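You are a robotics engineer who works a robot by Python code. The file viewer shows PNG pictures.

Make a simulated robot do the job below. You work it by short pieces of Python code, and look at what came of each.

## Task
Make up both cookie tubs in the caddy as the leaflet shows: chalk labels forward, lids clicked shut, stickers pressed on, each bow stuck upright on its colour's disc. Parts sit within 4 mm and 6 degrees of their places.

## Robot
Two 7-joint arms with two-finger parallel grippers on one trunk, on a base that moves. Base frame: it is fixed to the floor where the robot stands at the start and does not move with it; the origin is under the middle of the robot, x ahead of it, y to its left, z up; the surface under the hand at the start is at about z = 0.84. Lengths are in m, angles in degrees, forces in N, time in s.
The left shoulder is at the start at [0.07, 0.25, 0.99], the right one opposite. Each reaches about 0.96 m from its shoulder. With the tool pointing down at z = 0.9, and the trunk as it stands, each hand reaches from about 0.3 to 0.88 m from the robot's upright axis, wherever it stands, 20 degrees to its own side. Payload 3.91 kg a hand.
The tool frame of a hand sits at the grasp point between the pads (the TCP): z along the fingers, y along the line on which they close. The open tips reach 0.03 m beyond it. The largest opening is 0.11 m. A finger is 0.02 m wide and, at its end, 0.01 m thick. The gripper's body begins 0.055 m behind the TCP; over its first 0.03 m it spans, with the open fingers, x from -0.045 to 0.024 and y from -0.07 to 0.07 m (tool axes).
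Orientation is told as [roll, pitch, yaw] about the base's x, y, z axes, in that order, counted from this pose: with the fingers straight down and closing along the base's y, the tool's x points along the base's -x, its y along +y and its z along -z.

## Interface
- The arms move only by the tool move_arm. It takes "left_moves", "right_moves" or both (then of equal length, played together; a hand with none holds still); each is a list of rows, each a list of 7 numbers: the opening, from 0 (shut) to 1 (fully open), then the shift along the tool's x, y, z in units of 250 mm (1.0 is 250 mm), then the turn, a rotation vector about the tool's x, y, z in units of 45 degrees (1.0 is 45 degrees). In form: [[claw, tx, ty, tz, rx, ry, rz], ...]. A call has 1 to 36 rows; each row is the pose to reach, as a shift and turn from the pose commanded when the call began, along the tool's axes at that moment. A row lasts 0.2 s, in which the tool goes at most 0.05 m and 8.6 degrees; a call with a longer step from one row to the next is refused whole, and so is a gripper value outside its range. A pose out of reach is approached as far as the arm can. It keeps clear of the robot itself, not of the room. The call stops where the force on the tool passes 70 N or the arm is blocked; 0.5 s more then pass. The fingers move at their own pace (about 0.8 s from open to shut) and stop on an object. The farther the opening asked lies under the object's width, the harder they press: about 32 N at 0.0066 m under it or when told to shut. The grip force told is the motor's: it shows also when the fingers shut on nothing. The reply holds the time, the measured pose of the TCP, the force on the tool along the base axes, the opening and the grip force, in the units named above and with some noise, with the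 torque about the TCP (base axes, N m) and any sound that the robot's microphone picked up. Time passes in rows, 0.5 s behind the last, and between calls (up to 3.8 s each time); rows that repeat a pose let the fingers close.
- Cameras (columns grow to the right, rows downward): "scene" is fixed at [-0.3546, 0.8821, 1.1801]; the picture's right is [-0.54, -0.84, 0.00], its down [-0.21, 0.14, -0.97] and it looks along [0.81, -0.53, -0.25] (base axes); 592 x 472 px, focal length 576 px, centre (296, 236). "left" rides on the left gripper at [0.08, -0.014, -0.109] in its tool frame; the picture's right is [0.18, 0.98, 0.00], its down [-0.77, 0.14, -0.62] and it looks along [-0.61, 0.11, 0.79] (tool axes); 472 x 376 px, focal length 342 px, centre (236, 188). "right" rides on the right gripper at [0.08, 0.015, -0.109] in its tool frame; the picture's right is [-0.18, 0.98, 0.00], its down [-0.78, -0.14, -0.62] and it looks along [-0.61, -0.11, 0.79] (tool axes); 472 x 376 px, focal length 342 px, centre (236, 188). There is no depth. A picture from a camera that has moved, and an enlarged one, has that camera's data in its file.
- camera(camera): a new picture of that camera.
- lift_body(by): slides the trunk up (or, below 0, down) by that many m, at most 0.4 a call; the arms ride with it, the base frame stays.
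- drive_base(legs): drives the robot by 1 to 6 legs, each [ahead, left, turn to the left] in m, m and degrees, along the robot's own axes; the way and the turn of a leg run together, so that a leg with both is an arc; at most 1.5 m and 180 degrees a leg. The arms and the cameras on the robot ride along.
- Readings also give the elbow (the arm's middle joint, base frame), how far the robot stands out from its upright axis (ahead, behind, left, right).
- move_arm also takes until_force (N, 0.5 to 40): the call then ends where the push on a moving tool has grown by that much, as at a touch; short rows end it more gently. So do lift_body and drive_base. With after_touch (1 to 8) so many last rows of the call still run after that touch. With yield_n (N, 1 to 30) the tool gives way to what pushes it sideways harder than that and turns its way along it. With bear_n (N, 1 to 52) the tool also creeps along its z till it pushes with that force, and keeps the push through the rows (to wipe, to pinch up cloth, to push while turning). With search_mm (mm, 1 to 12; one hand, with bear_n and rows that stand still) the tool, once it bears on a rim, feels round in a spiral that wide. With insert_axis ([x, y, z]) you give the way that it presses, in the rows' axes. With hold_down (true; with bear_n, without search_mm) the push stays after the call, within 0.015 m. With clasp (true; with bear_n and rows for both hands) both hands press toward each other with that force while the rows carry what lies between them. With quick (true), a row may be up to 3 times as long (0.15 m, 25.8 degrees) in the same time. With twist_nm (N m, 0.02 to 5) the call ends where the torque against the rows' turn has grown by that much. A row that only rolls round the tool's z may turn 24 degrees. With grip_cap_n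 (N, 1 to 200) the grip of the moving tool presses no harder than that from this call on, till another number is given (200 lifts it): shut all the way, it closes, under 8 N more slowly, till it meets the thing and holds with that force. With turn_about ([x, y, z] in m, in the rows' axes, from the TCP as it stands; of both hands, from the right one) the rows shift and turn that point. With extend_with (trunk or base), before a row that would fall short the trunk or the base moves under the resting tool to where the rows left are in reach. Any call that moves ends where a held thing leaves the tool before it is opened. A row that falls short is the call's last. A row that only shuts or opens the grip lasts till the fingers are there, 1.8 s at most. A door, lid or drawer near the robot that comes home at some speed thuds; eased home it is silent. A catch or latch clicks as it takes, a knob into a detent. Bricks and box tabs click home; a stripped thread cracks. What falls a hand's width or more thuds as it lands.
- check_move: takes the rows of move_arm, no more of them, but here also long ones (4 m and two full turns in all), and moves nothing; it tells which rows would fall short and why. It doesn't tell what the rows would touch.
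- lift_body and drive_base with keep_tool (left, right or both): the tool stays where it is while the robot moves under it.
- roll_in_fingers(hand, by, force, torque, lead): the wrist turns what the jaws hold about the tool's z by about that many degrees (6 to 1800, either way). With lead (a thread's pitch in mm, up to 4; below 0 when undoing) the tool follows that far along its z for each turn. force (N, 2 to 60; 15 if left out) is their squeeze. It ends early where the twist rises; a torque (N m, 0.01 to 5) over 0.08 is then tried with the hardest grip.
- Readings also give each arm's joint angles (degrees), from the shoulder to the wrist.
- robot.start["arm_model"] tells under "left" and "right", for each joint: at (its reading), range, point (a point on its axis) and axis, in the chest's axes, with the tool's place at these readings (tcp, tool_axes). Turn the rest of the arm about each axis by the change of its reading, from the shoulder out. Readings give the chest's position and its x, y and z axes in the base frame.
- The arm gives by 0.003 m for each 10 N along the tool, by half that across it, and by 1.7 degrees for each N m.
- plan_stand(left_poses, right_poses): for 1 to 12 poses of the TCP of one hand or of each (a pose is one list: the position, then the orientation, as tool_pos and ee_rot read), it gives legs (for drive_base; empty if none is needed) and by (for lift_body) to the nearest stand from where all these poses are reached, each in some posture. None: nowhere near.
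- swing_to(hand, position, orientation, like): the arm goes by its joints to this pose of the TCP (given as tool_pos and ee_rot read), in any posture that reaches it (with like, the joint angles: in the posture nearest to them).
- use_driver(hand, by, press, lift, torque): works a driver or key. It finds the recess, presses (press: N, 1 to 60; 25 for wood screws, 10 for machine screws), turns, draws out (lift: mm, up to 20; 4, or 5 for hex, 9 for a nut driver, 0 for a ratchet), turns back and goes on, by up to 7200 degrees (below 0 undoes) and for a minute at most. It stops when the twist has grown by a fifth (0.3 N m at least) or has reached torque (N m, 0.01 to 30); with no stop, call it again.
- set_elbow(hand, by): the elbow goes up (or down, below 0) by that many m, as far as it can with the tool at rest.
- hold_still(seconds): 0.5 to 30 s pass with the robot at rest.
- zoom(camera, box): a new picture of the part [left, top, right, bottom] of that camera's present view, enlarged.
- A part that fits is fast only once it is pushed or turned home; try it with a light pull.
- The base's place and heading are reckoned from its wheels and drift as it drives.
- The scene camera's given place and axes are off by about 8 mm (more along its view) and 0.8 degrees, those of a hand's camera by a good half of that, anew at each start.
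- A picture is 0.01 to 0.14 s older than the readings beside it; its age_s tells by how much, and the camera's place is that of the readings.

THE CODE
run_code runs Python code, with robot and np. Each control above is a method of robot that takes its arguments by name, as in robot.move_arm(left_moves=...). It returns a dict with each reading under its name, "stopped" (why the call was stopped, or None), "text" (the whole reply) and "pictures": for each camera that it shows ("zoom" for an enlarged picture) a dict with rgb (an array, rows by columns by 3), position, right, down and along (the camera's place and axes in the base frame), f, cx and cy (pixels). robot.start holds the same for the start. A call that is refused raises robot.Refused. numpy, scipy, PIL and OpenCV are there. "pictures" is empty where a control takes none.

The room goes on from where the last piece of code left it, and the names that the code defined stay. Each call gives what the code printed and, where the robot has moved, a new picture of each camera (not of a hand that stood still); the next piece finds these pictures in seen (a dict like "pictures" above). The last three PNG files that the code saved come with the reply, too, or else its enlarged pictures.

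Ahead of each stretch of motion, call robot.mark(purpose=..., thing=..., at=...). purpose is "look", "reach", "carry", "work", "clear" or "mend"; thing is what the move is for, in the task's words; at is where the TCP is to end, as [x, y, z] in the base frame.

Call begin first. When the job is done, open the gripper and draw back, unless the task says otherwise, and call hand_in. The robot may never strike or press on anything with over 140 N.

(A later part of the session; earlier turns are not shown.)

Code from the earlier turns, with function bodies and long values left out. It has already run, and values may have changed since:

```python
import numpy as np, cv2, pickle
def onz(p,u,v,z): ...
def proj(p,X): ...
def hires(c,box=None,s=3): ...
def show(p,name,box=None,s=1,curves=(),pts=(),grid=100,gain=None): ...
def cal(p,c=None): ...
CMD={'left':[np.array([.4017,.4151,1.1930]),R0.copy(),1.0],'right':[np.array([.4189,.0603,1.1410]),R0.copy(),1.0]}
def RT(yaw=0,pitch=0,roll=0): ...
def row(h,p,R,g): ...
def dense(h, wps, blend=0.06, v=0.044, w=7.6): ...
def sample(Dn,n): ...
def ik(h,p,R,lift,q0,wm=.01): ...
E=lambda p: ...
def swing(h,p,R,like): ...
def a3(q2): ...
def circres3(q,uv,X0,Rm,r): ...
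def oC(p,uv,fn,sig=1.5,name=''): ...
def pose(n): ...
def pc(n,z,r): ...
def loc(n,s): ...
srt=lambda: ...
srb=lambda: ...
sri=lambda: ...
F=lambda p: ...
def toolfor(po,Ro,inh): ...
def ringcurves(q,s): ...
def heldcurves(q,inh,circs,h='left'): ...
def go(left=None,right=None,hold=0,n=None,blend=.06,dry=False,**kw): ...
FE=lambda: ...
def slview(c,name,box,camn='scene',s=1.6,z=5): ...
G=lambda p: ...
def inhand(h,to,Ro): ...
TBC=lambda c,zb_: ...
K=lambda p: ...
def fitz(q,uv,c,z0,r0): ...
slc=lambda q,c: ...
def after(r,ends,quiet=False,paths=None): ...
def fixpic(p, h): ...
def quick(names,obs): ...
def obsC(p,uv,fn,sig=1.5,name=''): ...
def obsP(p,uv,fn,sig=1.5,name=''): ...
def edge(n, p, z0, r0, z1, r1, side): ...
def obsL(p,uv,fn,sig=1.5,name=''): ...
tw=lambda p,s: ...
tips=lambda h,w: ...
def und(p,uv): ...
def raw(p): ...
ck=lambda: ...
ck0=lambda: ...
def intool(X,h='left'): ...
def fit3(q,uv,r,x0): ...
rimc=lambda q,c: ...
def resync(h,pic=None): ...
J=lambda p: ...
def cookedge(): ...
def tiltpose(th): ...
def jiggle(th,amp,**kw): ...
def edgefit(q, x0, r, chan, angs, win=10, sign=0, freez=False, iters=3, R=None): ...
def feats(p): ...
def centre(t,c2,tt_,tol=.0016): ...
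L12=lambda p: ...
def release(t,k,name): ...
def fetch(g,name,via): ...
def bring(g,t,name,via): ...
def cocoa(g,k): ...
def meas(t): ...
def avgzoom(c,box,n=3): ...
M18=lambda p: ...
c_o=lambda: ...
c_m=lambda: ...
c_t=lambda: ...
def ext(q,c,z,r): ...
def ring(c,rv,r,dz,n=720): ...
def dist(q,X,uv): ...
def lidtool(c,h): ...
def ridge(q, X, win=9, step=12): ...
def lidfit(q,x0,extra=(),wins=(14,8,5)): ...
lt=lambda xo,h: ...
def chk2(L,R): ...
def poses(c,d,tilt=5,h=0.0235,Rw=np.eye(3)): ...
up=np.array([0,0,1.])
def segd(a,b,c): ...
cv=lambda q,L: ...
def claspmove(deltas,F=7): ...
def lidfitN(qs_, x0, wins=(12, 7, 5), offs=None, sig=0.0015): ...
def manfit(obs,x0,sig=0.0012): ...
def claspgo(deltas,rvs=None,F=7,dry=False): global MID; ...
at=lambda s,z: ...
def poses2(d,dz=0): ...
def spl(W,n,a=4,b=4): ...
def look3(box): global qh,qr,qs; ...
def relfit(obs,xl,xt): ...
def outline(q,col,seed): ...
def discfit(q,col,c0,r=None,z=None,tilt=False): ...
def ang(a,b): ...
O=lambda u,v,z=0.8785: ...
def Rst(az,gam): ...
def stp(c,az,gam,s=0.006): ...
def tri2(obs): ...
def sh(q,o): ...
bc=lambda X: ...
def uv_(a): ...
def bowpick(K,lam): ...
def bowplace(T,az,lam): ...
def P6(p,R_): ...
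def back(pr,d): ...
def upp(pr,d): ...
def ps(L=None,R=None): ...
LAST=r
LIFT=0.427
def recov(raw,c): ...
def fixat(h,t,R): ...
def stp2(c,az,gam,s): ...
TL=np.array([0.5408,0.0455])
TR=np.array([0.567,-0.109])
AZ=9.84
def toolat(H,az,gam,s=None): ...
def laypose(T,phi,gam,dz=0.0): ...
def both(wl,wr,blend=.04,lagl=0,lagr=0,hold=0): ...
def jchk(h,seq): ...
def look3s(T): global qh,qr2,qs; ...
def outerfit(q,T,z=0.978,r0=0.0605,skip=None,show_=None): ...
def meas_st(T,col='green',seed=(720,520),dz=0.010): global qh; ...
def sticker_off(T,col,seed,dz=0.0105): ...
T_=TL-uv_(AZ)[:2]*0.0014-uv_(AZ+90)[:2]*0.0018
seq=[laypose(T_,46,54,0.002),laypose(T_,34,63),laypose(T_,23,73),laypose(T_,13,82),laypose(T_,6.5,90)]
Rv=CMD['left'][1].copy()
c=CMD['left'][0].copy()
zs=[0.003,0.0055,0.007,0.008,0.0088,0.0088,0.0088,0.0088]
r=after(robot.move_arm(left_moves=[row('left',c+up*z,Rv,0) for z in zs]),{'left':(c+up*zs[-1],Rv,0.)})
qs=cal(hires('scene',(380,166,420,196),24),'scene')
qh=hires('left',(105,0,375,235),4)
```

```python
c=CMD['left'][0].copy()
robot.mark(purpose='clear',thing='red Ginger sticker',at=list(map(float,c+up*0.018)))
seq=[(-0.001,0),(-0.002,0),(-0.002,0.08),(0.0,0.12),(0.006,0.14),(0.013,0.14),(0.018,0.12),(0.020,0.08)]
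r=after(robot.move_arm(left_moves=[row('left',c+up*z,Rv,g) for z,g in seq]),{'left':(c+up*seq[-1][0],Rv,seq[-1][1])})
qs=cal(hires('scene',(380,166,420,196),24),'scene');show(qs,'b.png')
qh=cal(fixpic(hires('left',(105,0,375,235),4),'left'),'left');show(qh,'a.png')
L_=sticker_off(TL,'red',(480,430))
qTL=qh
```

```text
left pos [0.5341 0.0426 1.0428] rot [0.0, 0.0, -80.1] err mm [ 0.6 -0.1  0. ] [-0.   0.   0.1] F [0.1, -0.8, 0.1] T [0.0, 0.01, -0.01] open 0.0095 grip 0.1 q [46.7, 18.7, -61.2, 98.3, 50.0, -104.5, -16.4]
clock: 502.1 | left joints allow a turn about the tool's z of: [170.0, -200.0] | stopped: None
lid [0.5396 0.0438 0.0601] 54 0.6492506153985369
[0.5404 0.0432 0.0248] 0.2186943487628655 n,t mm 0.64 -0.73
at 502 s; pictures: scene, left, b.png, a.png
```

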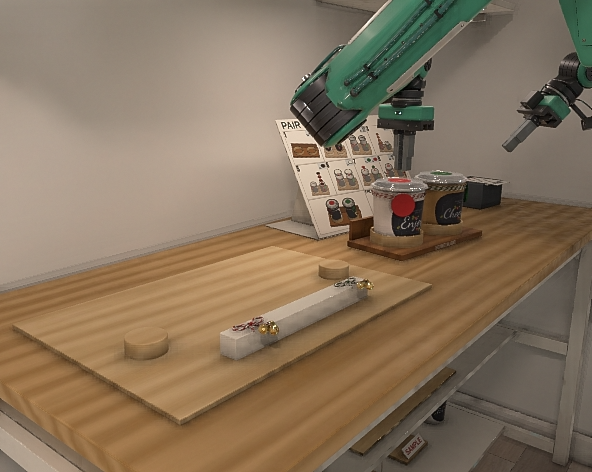

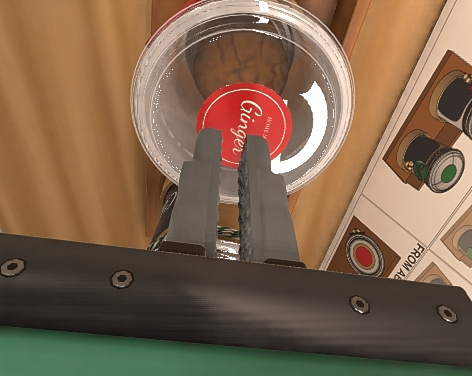

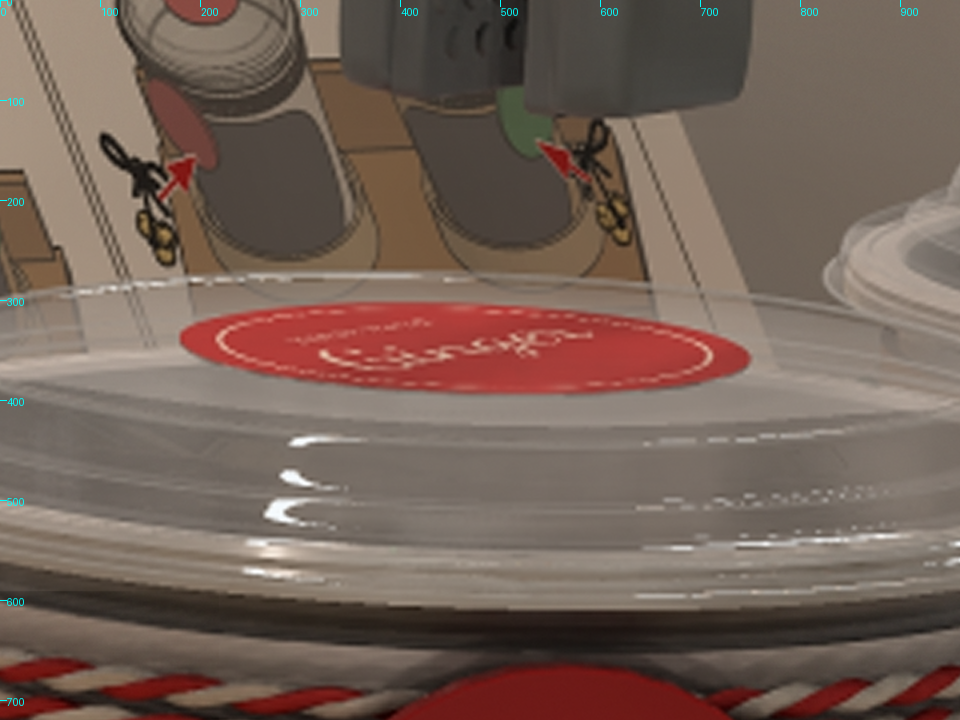

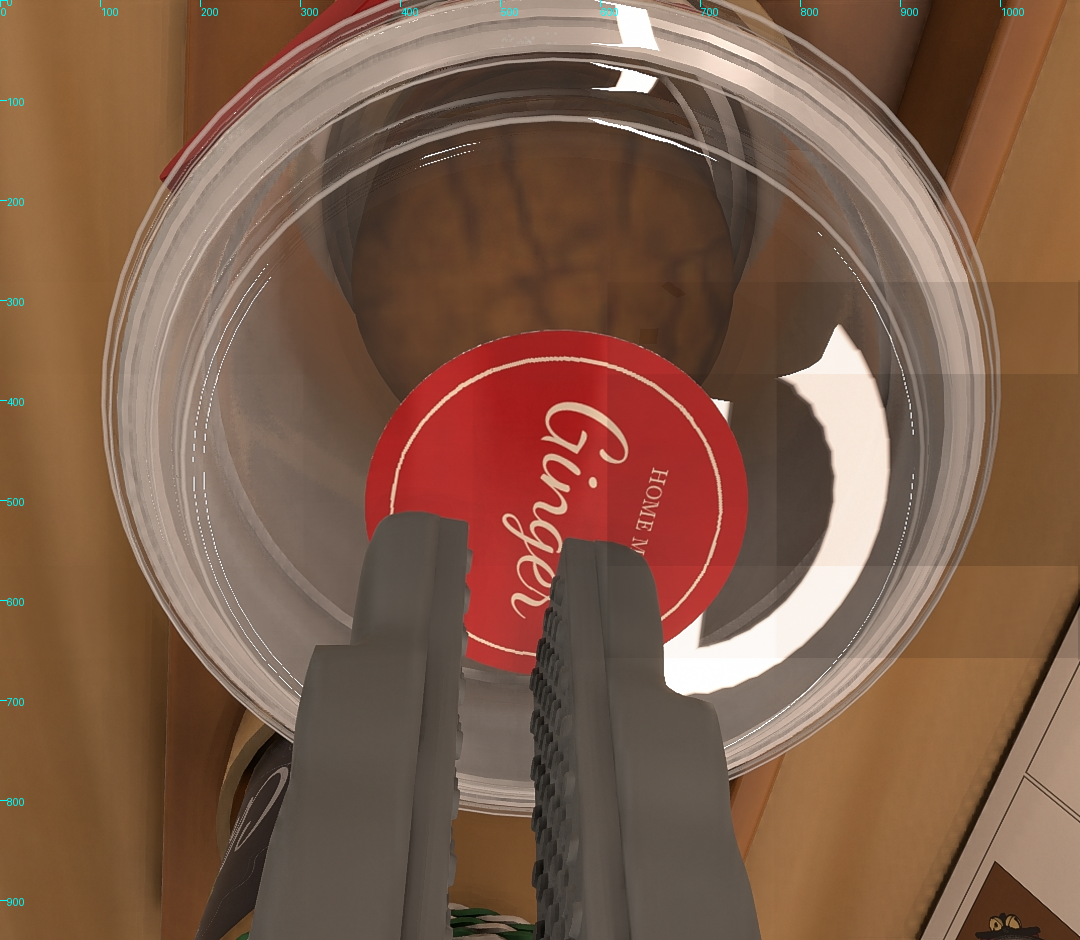

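```python
qlf=hires('left',(392,95,472,200),10);show(qlf,'c.png',grid=0)
c=CMD['left'][0].copy()
robot.mark(purpose='work',thing='red Ginger sticker',at=list(map(float,c+uv_(AZ)*0.005-up*0.023)))
seq=[(0.3,-0.004),(0.7,-0.012),(1,-0.019),(1,-0.022),(1,-0.0245),(1,-0.027),(1,-0.0295),(1,-0.0295),(1,-0.0295)]
r=after(robot.move_arm(left_moves=[row('left',c+uv_(AZ)*0.005*s_+up*z,Rv,0) for s_,z in seq]),{'left':(c+uv_(AZ)*0.005+up*seq[-1][1],Rv,0.)})
print(r['left_mean force'])
qbr=cal(hires('scene',(226,312,286,342),20),'scene');show(qbr,'a.png')
qbg=cal(hires('scene',(328,272,380,298),22),'scene');show(qbg,'b.png')
```

```text
left pos [0.5398 0.044  1.0192] rot [0.1, 0.0, -80.1] err mm [1.3 0.4 5.9] [ 0.  -0.1  0.1] F [0.1, 1.0, 13.1] T [0.04, 0.06, 0.05] open 0.0 grip 22.5 q [45.7, 18.4, -62.2, 95.5, 48.5, -101.6, -18.1]
clock: 504.0 | left joints allow a turn about the tool's z of: [170.0, -210.0] | stopped: None
[0.27, 0.98, 13.42]
at 504 s; pictures: scene, left, c.png, a.png, b.png
```

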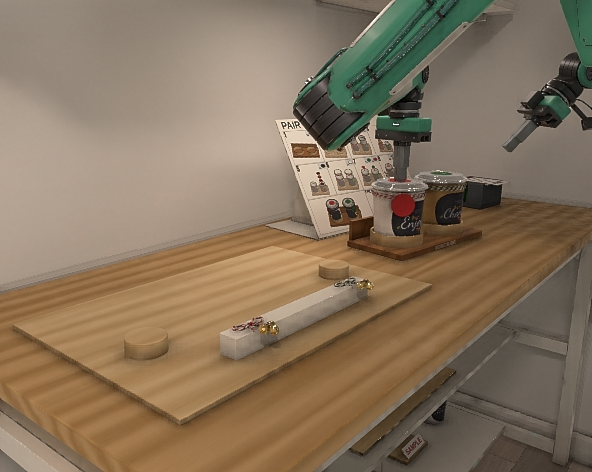

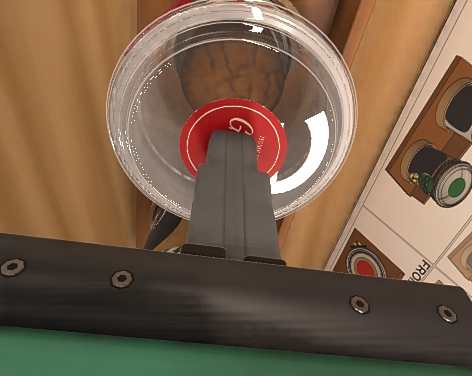

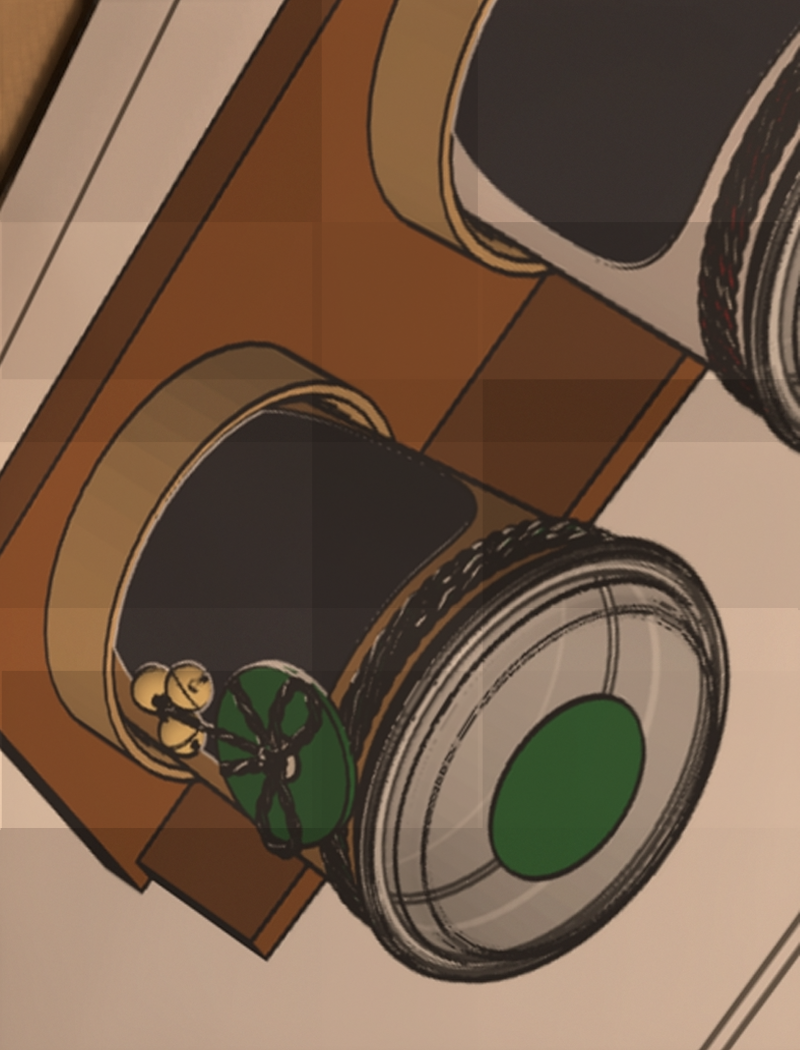

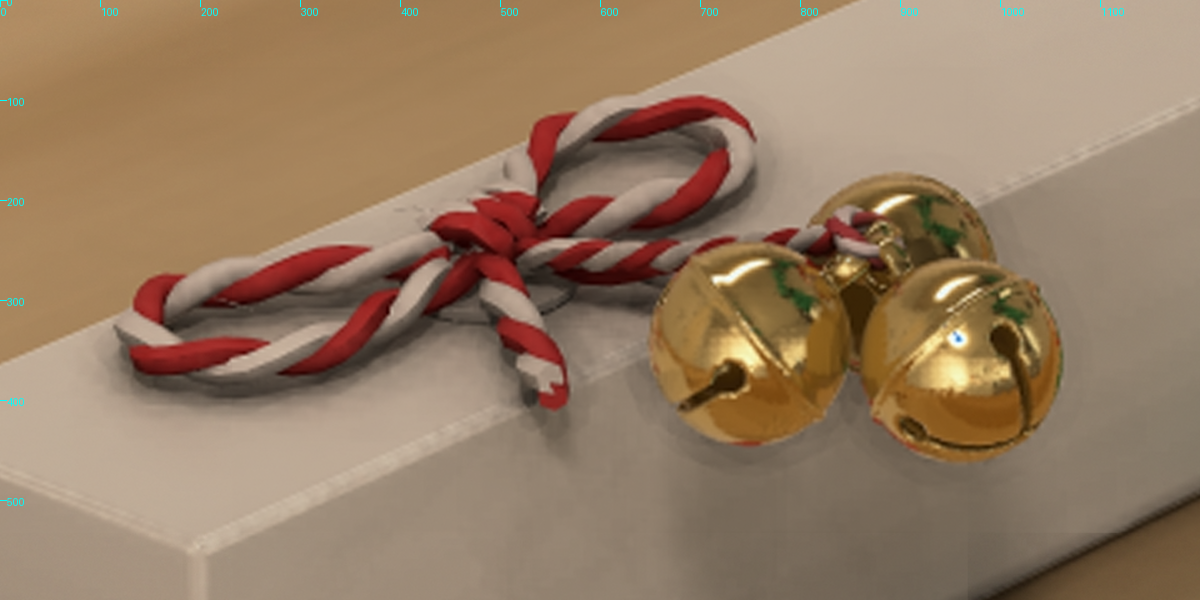

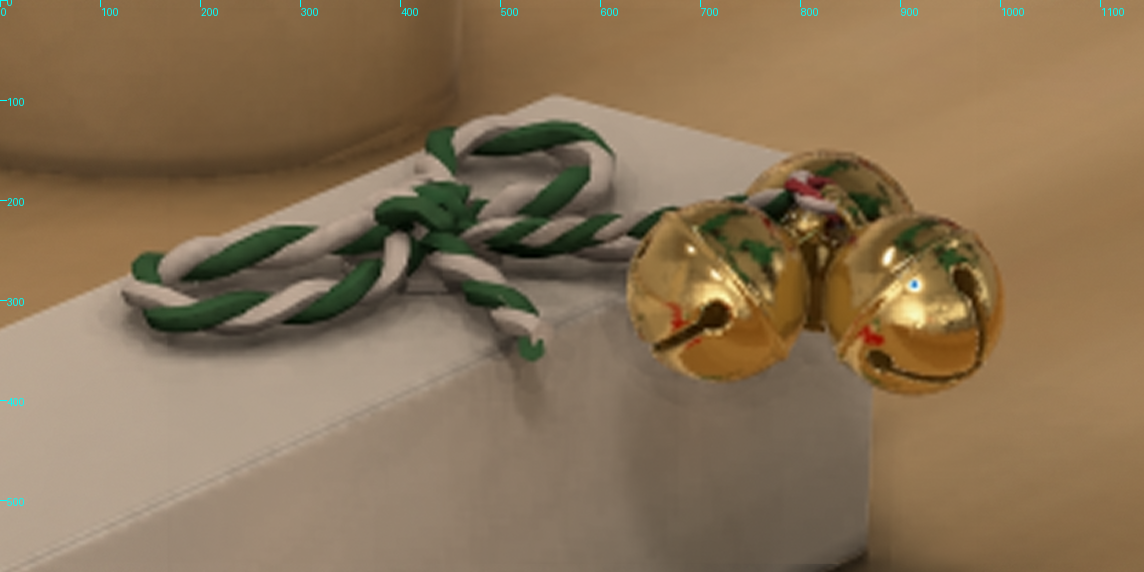

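```python
offS=np.array([0.0012,0.0003,-0.0024])
nb=uv_(17.6);tb=uv_(107.6)
# pad under the knot (ellipse centre) and other points, scene camera
Kr=onz(qbr,494,292,0.8804+0.0003)+offS;print('Kr',Kr)
for nm,(u,v,h) in dict(endL=(120,332,0.004),endR=(752,140,0.004),knot=(487,225,0.006),A=(749,343,0.0073),B=(961,360,0.0073),C=(903,265,0.0073),corner=(197,548,0)).items():
    X=onz(qbr,u,v,0.8804+h)+offS;print(nm,np.round([(X-Kr)@tb*1e3,(X-Kr)@nb*1e3],1))
CT=np.array([-0.0068,0,0.0273])
def bpick(K,lam,flip=False):
    R_=RT(17.6,lam);C=np.r_[K[:2],0.8775]+nb*0.0035+tb*0.0019+up*0.004
    return C-R_@CT,R_
def bplace(T,az,lam,out=0.0):
    R_=RT(az-180,lam-90);C=np.r_[T,0.948+0.0035]+uv_(az)*(0.058+0.004+out)+R_[:,1]*0.0019
    return C-R_@CT,R_
Kg=np.array([0.3195,0.348,0.878])
q_now=np.array(LAST['left_joint angles'])
for lam in (10,20,30,45):
    print('lam',lam)
    for nm,x in (('pick red',bpick(Kr,lam)),('place red',bplace(TL,148,lam)),('pick green',bpick(Kg,lam)),('place green',bplace(TR,231,lam))):
        q_,e,m,el=ik('left',x[0],x[1],LIFT,q_now);print('  ',nm,np.round(x[0],3),np.round(q_),round(e,3),round(m),np.round(el,2))
```

```text
Kr [0.2543 0.559  0.8783]
endL [26.   7.7]
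endR [-22.8  -1.6]
knot [ 2.  -1.4]
A [  6.8 -28.7]
B [  0.1 -40.5]
C [ -8.5 -27.9]
corner [ 39.3 -12.7]
lam 10
   pick red [0.255 0.561 0.91 ] [  5.  89. -61. 105.  78. -45.  36.] 0.0 39 [0.08 0.65 1.4 ]
   place red [0.465 0.095 0.95 ] [-12.  25. -33. 106. -52.  -5.  66.] 0.0 38 [0.01 0.41 1.05]
   pick green [0.32 0.35 0.91] [ 25.  69. -70. 116.  59. -68.  67.] 0.0 28 [0.15 0.61 1.27]
   place green [ 0.509 -0.178  0.95 ] [  35.  -23.  -90.   48.  -29. -108.  117.] 0.324 0 [0.28 0.07 1.12]
lam 20
   pick red [0.26  0.563 0.909] [  8.  85. -58.  99.  86. -59.  28.] 0.0 45 [0.09 0.65 1.37]
   place red [0.466 0.095 0.954] [  1.  37. -51. 111. -34. -24.  63.] 0.0 33 [0.09 0.48 1.09]
   pick green [0.325 0.352 0.909] [ 32.  67. -76. 111.  73. -71.  60.] 0.0 33 [0.17 0.61 1.27]
   place green [ 0.509 -0.178  0.954] [  39.  -23.  -90.   51.  -17. -109.  120.] 0.242 0 [0.3  0.07 1.14]
lam 30
   pick red [0.264 0.564 0.909] [ 16.  81. -63.  92.  91. -71.  24.] 0.0 44 [0.1  0.64 1.34]
   place red [0.466 0.094 0.959] [  8.  39. -56. 115. -13. -35.  49.] 0.0 29 [0.13 0.49 1.1 ]
   pick green [0.33  0.353 0.909] [ 35.  64. -76. 104.  83. -77.  54.] 0.0 38 [0.19 0.6  1.26]
   place green [ 0.509 -0.177  0.959] [  43.  -23.  -90.   52.   -4. -110.  123.] 0.152 0 [0.32 0.07 1.15]
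lam 45
   pick red [0.271 0.566 0.906] [ 33.  74. -80.  80.  99. -86.  18.] 0.0 29 [0.15 0.63 1.31]
   place red [0.469 0.093 0.966] [ 14.  38. -56. 118.   8. -53.  36.] 0.0 26 [0.16 0.48 1.1 ]
   pick green [0.336 0.355 0.906] [ 44.  59. -86.  92.  99. -85.  45.] 0.0 30 [0.23 0.58 1.26]
   place green [ 0.511 -0.175  0.966] [  48.  -23.  -90.   52.   14. -109.  127.] 0.006 0 [0.34 0.07 1.18]
at 504 s; pictures: none, as the robot has not moved
```

```python
pb,Rb=bpick(Kr,30)
c=CMD['left'][0].copy()
wl=[(c+up*0.035,Rv,0.0,0.6),(np.array([0.47,0.22,1.05]),RT(-50,5),0.3,1.0),(np.array([0.35,0.45,1.0]),RT(-5,20),0.56,1.0),(pb+up*0.04+nb*0.008,Rb,0.56,0.9),(pb+up*0.012,Rb,0.56,0.35)]
Dl=dense('left',wl,.03);sl=sample(Dl,int(np.ceil(Dl[0][-1]+1.7)));jchk('left',sl[::2])
robot.mark(purpose='reach',thing='red bow',at=list(map(float,pb)))
r=go(left=wl,blend=0.03)
qh=cal(fixpic(hires('left',(130,60,350,240),5),'left'),'left');show(qh,'a.png',pts=proj(qh,np.array([Kr,Kr+tb*0.0276+nb*0.0035+up*0.004,Kr-tb*0.0238+nb*0.0035+up*0.004])))
qbr=cal(hires('scene',(216,295,296,345),15),'scene');show(qbr,'b.png')
```

```text
left [(95, np.float64(0.0), 35), (102, np.float64(0.0), 36), (111, np.float64(0.0), 33), (116, np.float64(0.0), 28), (117, np.float64(0.0), 27), (116, np.float64(0.0), 28), (111, np.float64(0.0), 33), (103, np.float64(0.0), 39), (95, np.float64(0.0), 42), (94, np.float64(0.0), 43)]
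left pos [0.2631 0.5636 0.9199] rot [-0.3, 29.9, 17.7] err mm [-1.3 -0.6 -0.6] [-0.2 -0.2  0.2] F [0.1, -0.5, 0.1] T [-0.03, 0.0, -0.02] open 0.0614 grip 0.1 q [6.1, 82.5, -51.4, 95.3, 91.2, -72.7, 24.5]
clock: 508.9 | left joints allow a turn about the tool's z of: [190.0, -140.0] | stopped: None
at 509 s; pictures: scene, left, a.png, b.png
```

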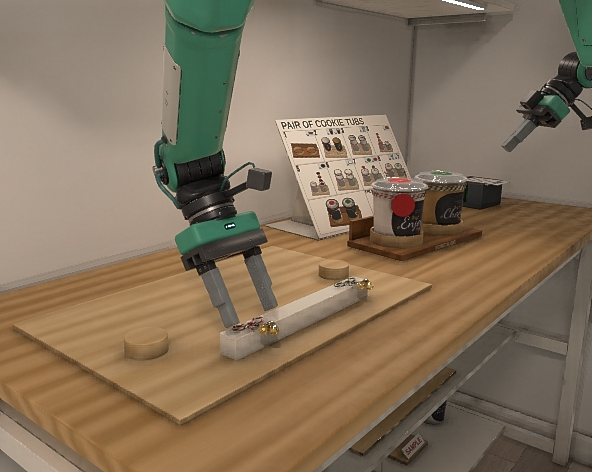

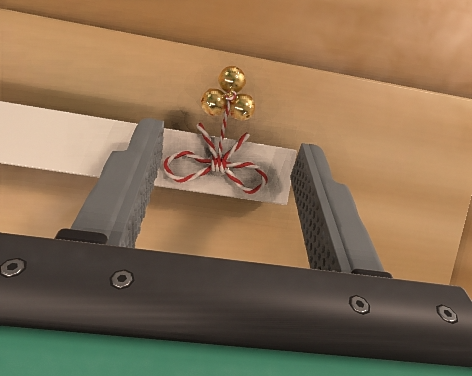

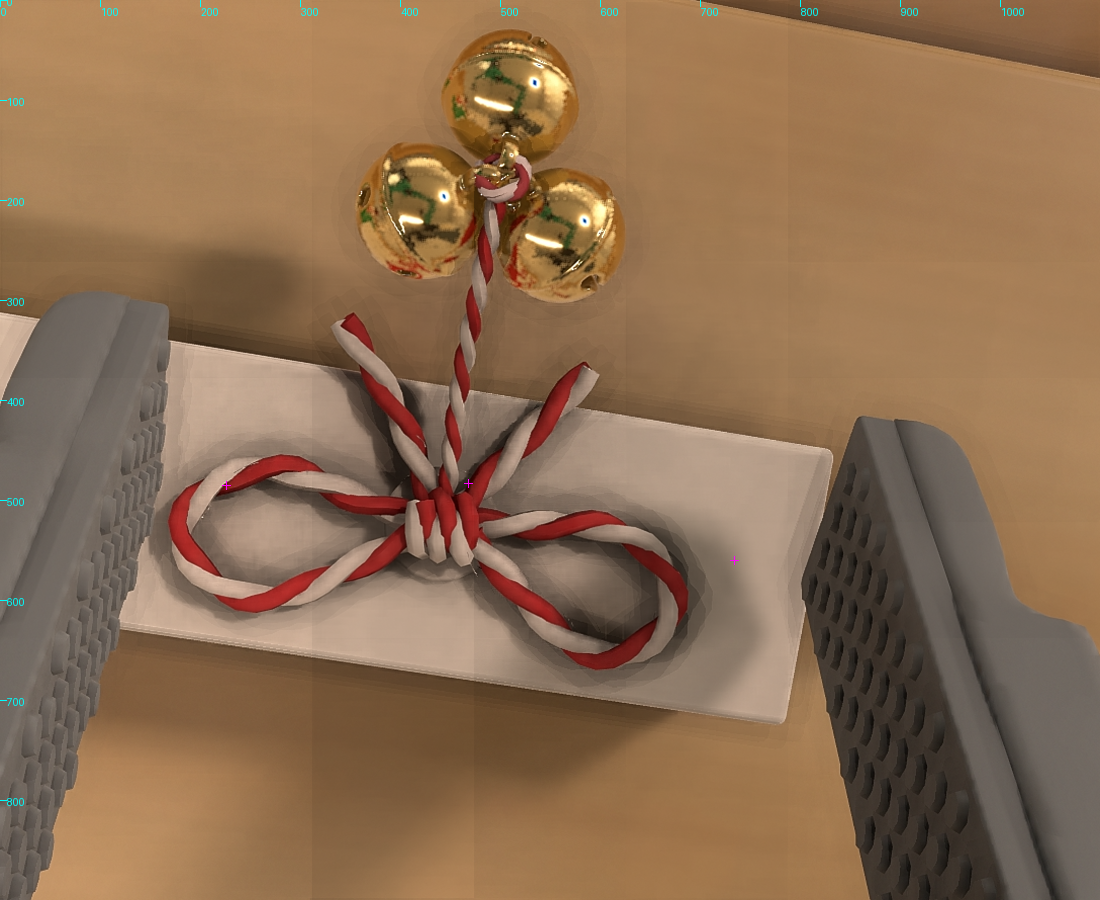

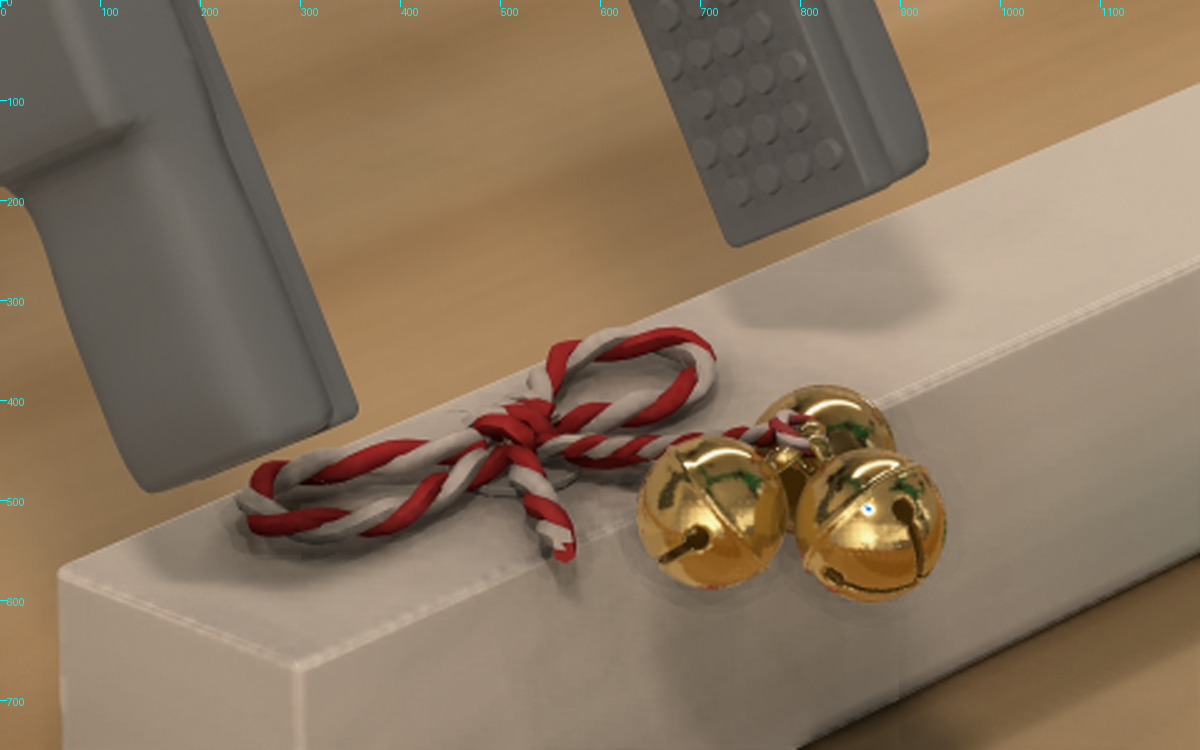

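```python
qbs=dict(qbr);qbs['position']=qbr['position']+offS
for nm,a_,b_ in (('cornerF',(831,451),(299,664)),('cornerB',(785,721),(60,571)),('A',(558,235),(712,512)),('B',(510,95),(870,525))):
    X,e=tri2([(qh,*a_),(qbs,*b_)]);print(nm,X,round(e*1e3,2))
for zb in (0.876,0.877,0.878):
    f1=onz(qh,831,451,zb);f2=onz(qh,172,341,zb);b1=onz(qh,785,721,zb);b2=onz(qh,122,627,zb)
    tv=(f1-f2)/np.linalg.norm(f1-f2);nv=np.cross(tv,up)
    print(zb,'width',(b1-f1)@nv,(b2-f2)@nv,'az',np.degrees(np.arctan2(nv[1],nv[0])))
    F_={k:onz(qh,u,v,zb+h) for k,(u,v,h) in dict(pad=(440,527,0.0005),knot=(443,527,0.006),endR=(169,522,0.004),endL=(688,598,0.004),A=(558,235,0.0073),B=(510,95,0.0073),C=(422,211,0.0073)).items()}
    print('  knot',F_['knot'],{k:tuple(np.round([(X-F_['knot'])@tb*1e3,(X-F_['knot'])@nb*1e3],1)) for k,X in F_.items()})
print(CMD['left'][0])
for nm,uv in (('R corner front',(168,306)),('L corner front',(860,417))):
    print(nm,uv)
w=r['left_opening']/2
p_,R_=CMD['left'][:2]
print(proj(qh,np.array([p_+R_@np.array([sx*0.0096,sy*(w+e),0.030]) for e in (0,0.001) for sx,sy in((1,-1),(1,1),(-1,1))])))
```

```text
cornerF [0.2342 0.5912 0.8764] 0.58
cornerB [0.2617 0.5999 0.8763] 0.76
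A [0.2284 0.5553 0.8836] 0.55
B [0.2188 0.5454 0.8837] 0.42
0.876 width 0.02902675353004793 0.029466282047894157 az 17.029654518801625
  knot [0.2592 0.5583 0.882 ] {'pad': (np.float64(-0.0), np.float64(0.4)), 'knot': (np.float64(0.0), np.float64(0.0)), 'endR': (np.float64(-26.9), np.float64(3.6)), 'endL': (np.float64(26.1), np.float64(3.7)), 'A': (np.float64(6.9), np.float64(-29.9)), 'B': (np.float64(0.2), np.float64(-42.1)), 'C': (np.float64(-6.5), np.float64(-30.0))}
0.877 width 0.0288627589020934 0.029299804182684564 az 17.029654518801596
  knot [0.2591 0.5582 0.883 ] {'pad': (np.float64(-0.0), np.float64(0.4)), 'knot': (np.float64(0.0), np.float64(0.0)), 'endR': (np.float64(-26.8), np.float64(3.6)), 'endL': (np.float64(26.0), np.float64(3.7)), 'A': (np.float64(6.8), np.float64(-29.7)), 'B': (np.float64(0.2), np.float64(-41.9)), 'C': (np.float64(-6.5), np.float64(-29.8))}
0.878 width 0.02869876427413881 0.02913332631747494 az 17.029654518801603
  knot [0.2591 0.5582 0.884 ] {'pad': (np.float64(-0.0), np.float64(0.4)), 'knot': (np.float64(0.0), np.float64(0.0)), 'endR': (np.float64(-26.6), np.float64(3.6)), 'endL': (np.float64(25.8), np.float64(3.6)), 'A': (np.float64(6.8), np.float64(-29.5)), 'B': (np.float64(0.2), np.float64(-41.6)), 'C': (np.float64(-6.4), np.float64(-29.6))}
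[0.2642 0.5641 0.9205]
R corner front (168, 306)
L corner front (860, 417)
[[175.2543 306.5528]
 [855.253  414.6971]
 [798.0456 583.6338]
 [163.6687 304.7103]
 [865.84   416.3808]
 [807.9416 585.0906]]
at 509 s; pictures: none, as the robot has not moved
```

```python
Kr=np.array([0.2591,0.5582,0.8765])
def bpick(K,lam,az=17.5):
    R_=RT(az,lam);C=np.r_[K[:2],K[2]]+nb*0.0036-tb*0.0004+up*0.004
    return C-R_@CT,R_
pb,Rb=bpick(Kr,30)
r=go(left=[(pb+up*0.004,Rb,0.55,0.2),(pb-up*0.004,Rb,0.55,0.025)],blend=0.001,until_force=2.5)
print(CMD['left'][0]-pb)
qh=cal(fixpic(hires('left',(130,60,350,240),5),'left'),'left');show(qh,'a.png')
qbr=cal(hires('scene',(216,295,296,345),15),'scene');show(qbr,'b.png')
```

```text
left pos [0.2684 0.5601 0.9089] rot [-0.2, 29.9, 17.7] err mm [0. 0. 0.] [0. 0. 0.] F [0.1, -0.3, -0.1] T [-0.05, -0.01, 0.0] open 0.0614 grip 0.0 q [6.9, 80.1, -51.3, 93.5, 89.8, -73.6, 24.6]
clock: 510.9 | left joints allow a turn about the tool's z of: [190.0, -140.0] | stopped in row 8 (left hand): the force on the tool changed by as much as was asked; the commanded pose now lies on the row's line, as far along as the tool got | stopped: stopped in row 8 (left hand): the force on the tool changed by as much as was asked; the commanded pose now lies on the row's line, as far along as the tool got
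cmd now left [0.2701 0.5612 0.9089] off line 0.002
[0.     0.     0.0014]
at 511 s; pictures: scene, left, a.png, b.png
```

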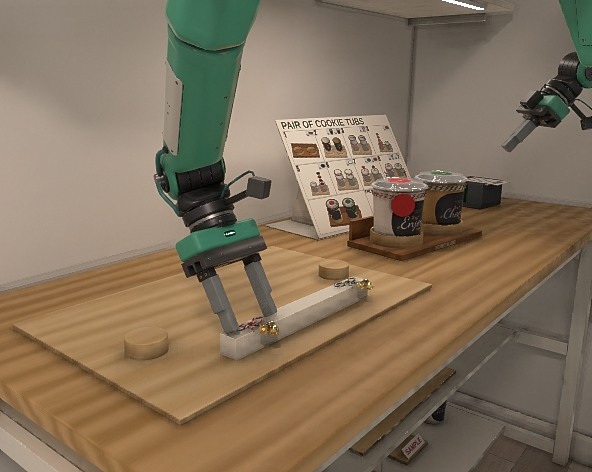

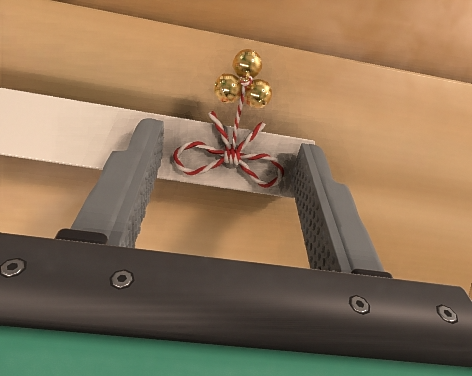

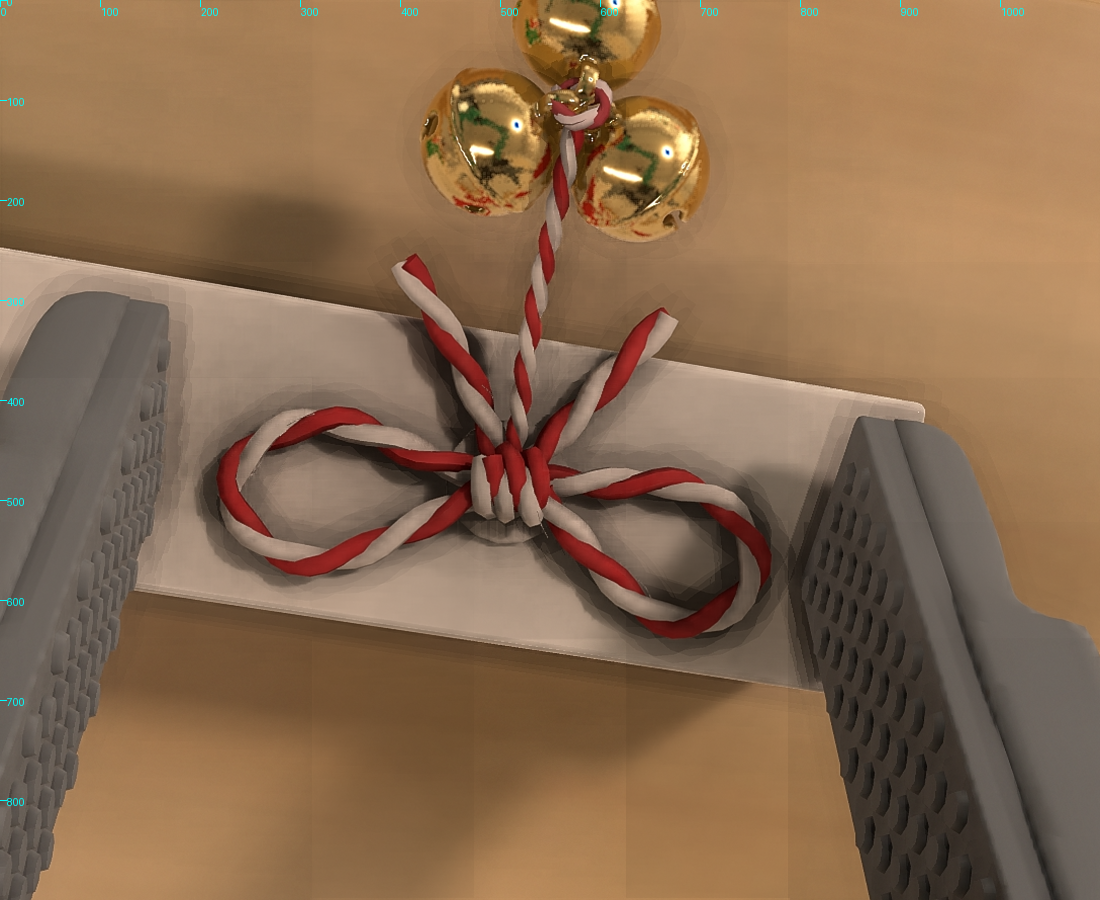

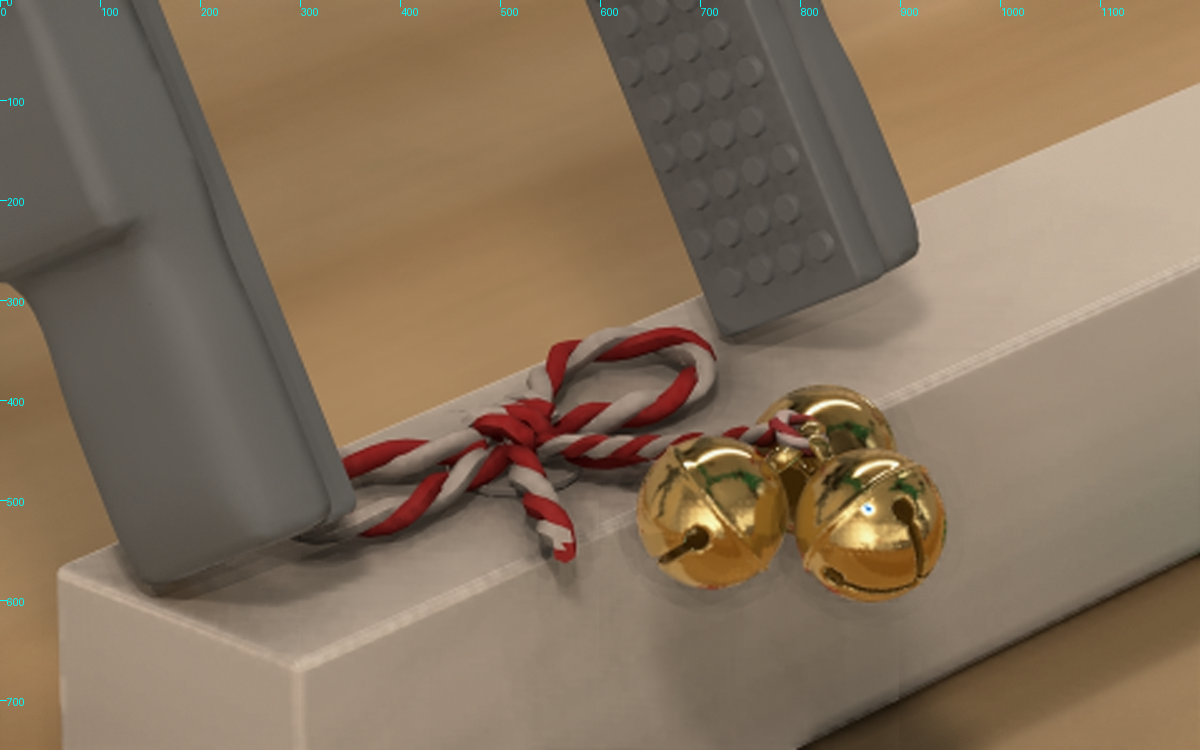

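```python
p_,R_=CMD['left'][:2]
for zb in (0.8755,0.8765,0.8775):
    F_={k:onz(qh,u,v,zb+h) for k,(u,v,h) in dict(knot=(512,485,0.006),endR=(217,483,0.004),endL=(771,560,0.004),A=(641,169,0.0073),C=(488,142,0.0073)).items()}
    print(zb,'span',np.linalg.norm(F_['endR']-F_['endL']),F_['knot'],{k:np.round(R_.T@(X-p_)*1e3,1) for k,X in F_.items()})
qbs=dict(qbr);qbs['position']=qbr['position']+offS
print(tri2([(qh,921,405),(qbs,299,664)]),tri2([(qh,641,169),(qbs,712,512)]))
w=r['left_opening']/2+0.0008
print(proj(qbs,np.array([p_+R_@np.array([sx*0.0096,sy*w,0.030]) for sx,sy in((-1,-1),(1,-1),(1,1))])))
```

```text
0.8755 span 0.05316863319068786 [0.2581 0.5588 0.8815] {'knot': array([-3.2,  1.2, 29.8]), 'endR': array([ -7.6, -25.9,  29.5]), 'endL': array([-7.2, 27.3, 29.8]), 'A': array([23.6,  8.4, 43.7]), 'C': array([23.6, -5.7, 43.8])}
0.8765 span 0.05284029453677432 [0.2581 0.5587 0.8825] {'knot': array([-2.6,  1.2, 29. ]), 'endR': array([ -7.1, -25.8,  28.7]), 'endL': array([-6.7, 27.1, 29. ]), 'A': array([23.9,  8.3, 42.8]), 'C': array([24. , -5.7, 42.8])}
0.8775 span 0.052511955882860915 [0.2581 0.5586 0.8835] {'knot': array([-2.1,  1.1, 28.1]), 'endR': array([ -6.5, -25.7,  27.9]), 'endL': array([-6.1, 26.8, 28.1]), 'A': array([24.3,  8.2, 41.9]), 'C': array([24.3, -5.8, 41.9])}
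(array([0.2334, 0.5914, 0.8768]), np.float64(0.00042363826328970313)) (array([0.2272, 0.556 , 0.8842]), np.float64(0.000550812441471125))
[[712.7366 332.5748]
 [850.2802 279.298 ]
 [341.2183 499.9285]]
at 511 s; pictures: none, as the robot has not moved
```

```python
c=CMD['left'][0].copy();c2_=c-up*0.0011+tb*0.0006
rows=[row('left',c+(c2_-c)*s_,Rb,g) for s_,g in((0.6,0.52),(1,0.49),(1,0.47),(1,0.455),(1,0.44),(1,0.44),(1,0.44))]
r=after(robot.move_arm(left_moves=rows),{'left':(c2_,Rb,0.44)})
print(r['left_mean force'])
qh=cal(fixpic(hires('left',(130,40,350,220),5),'left'),'left');show(qh,'a.png')
qbr=cal(hires('scene',(216,295,296,345),15),'scene');show(qbr,'b.png')
```

```text
left pos [0.2686 0.5604 0.9087] rot [0.1, 30.5, 17.7] err mm [-1.3 -1.4  0.9] [-0.1  0.5  0.1] F [1.2, 0.0, 5.2] T [-0.01, 0.05, -0.06] open 0.0503 grip 10.1 q [7.1, 79.8, -51.3, 93.1, 89.7, -74.4, 24.4]
clock: 513.4 | left joints allow a turn about the tool's z of: [190.0, -140.0] | stopped: None
[0.49, -0.37, 4.67]
at 513 s; pictures: scene, left, a.png, b.png
```

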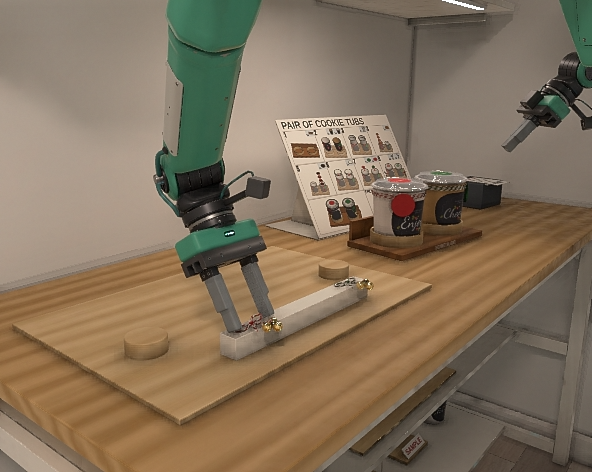

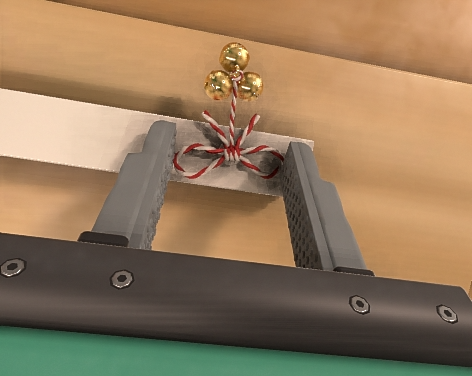

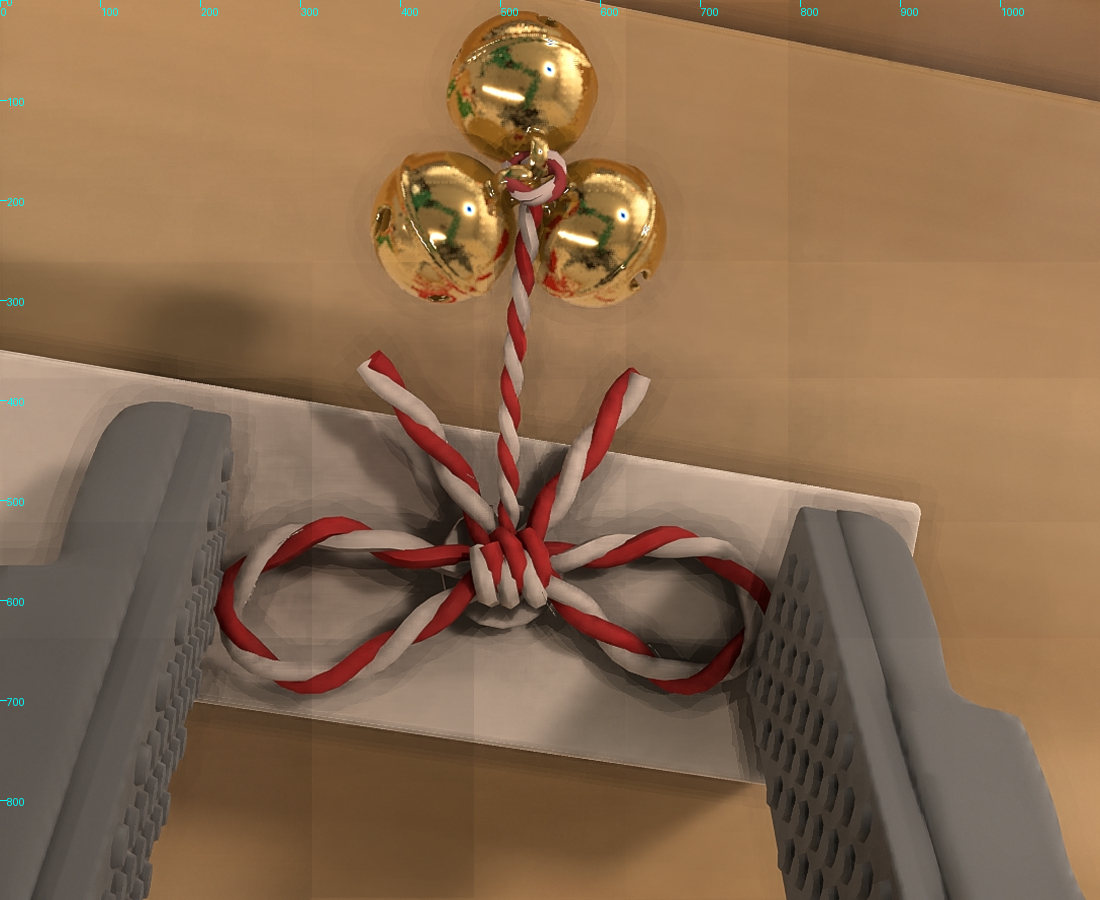

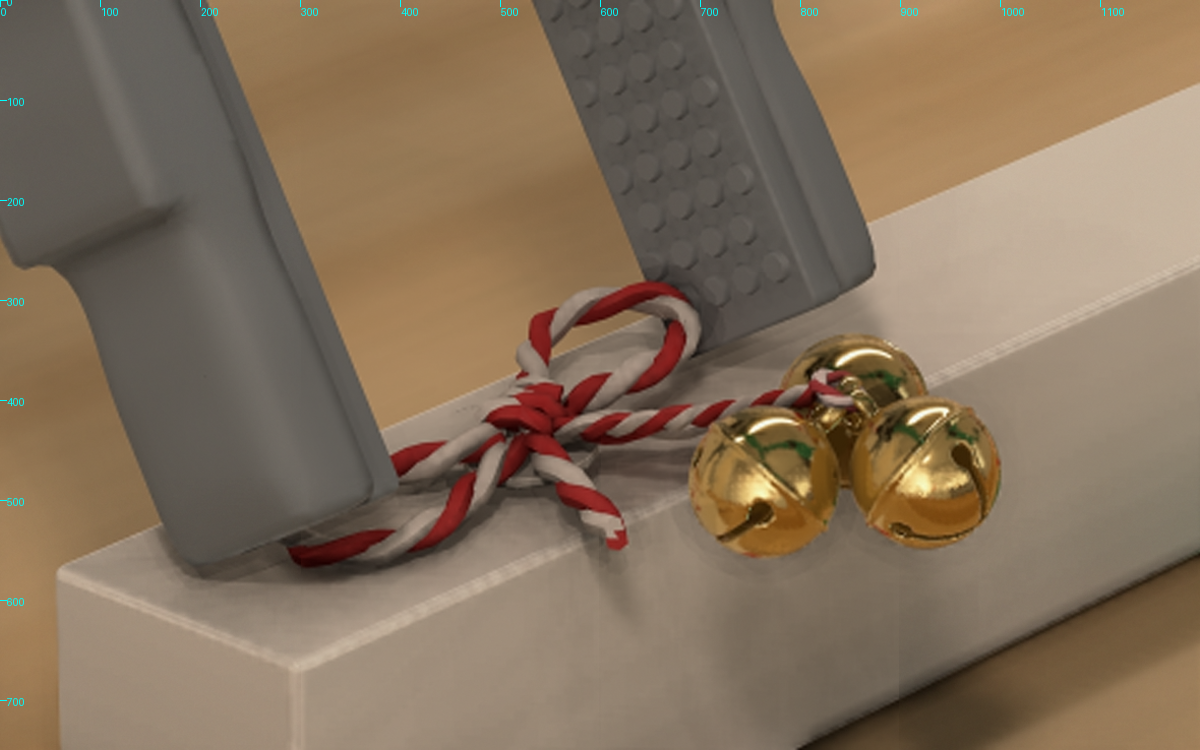

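```python
qbs=dict(qbr);qbs['position']=qbr['position']+offS
p_,R_=CMD['left'][0]+up*0.001,CMD['left'][1]
qh1=dict(qh);qh1['position']=qh['position']+up*0.001
for nm,a_,b_ in (('cornerF',(918,505),(299,664)),('A',(592,232),(765,481)),('B',(522,87),(926,473)),('C',(446,227),(853,402)),('tailL',(637,374),(616,537))):
    X,e=tri2([(qh1,*a_),(qbs,*b_)]);print(nm,X,round(e*1e3,2),np.round([(X-Kr)@tb*1e3,(X-Kr)@nb*1e3,(X[2]-0.8768)*1e3],1))
q1_=hires('scene',(226,322,250,340),40);show(q1_,'a.png',grid=0)
q2_=hires('left',(255,135,305,190),18);show(q2_,'b.png',grid=0)
q3_=hires('left',(155,130,205,190),16);show(q3_,'c.png',grid=0)
print(r['text'][:300])
```

```text
cornerF [0.2333 0.5916 0.8768] 0.53 [ 39.6 -14.5   0. ]
A [0.2266 0.5511 0.8861] 0.47 [  3.1 -33.1   9.3]
B [0.2187 0.5402 0.8872] 0.49 [ -5.  -44.   10.4]
C [0.2324 0.5393 0.8885] 0.64 [ -9.9 -31.2  11.7]
tailL [0.235  0.5608 0.8802] 0.52 [  9.8 -22.2   3.4]
clock: 513.4
left_tool_pos: [0.2686, 0.5604, 0.9087]
left_ee_rot: [0.1, 30.5, 17.7]
left_force: [1.2, 0.0, 5.2]
left_mean force: [0.49, -0.37, 4.67]
left_torque: [-0.01, 0.05, -0.06]
left_opening: 0.0503
left_grasp_force: 10.1
left_joint angles: [7.1, 79.8, -51.3, 93.1, 89.7, -74.4, 24.4]
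left_elbow
at 513 s; pictures: a.png, b.png, c.png
```

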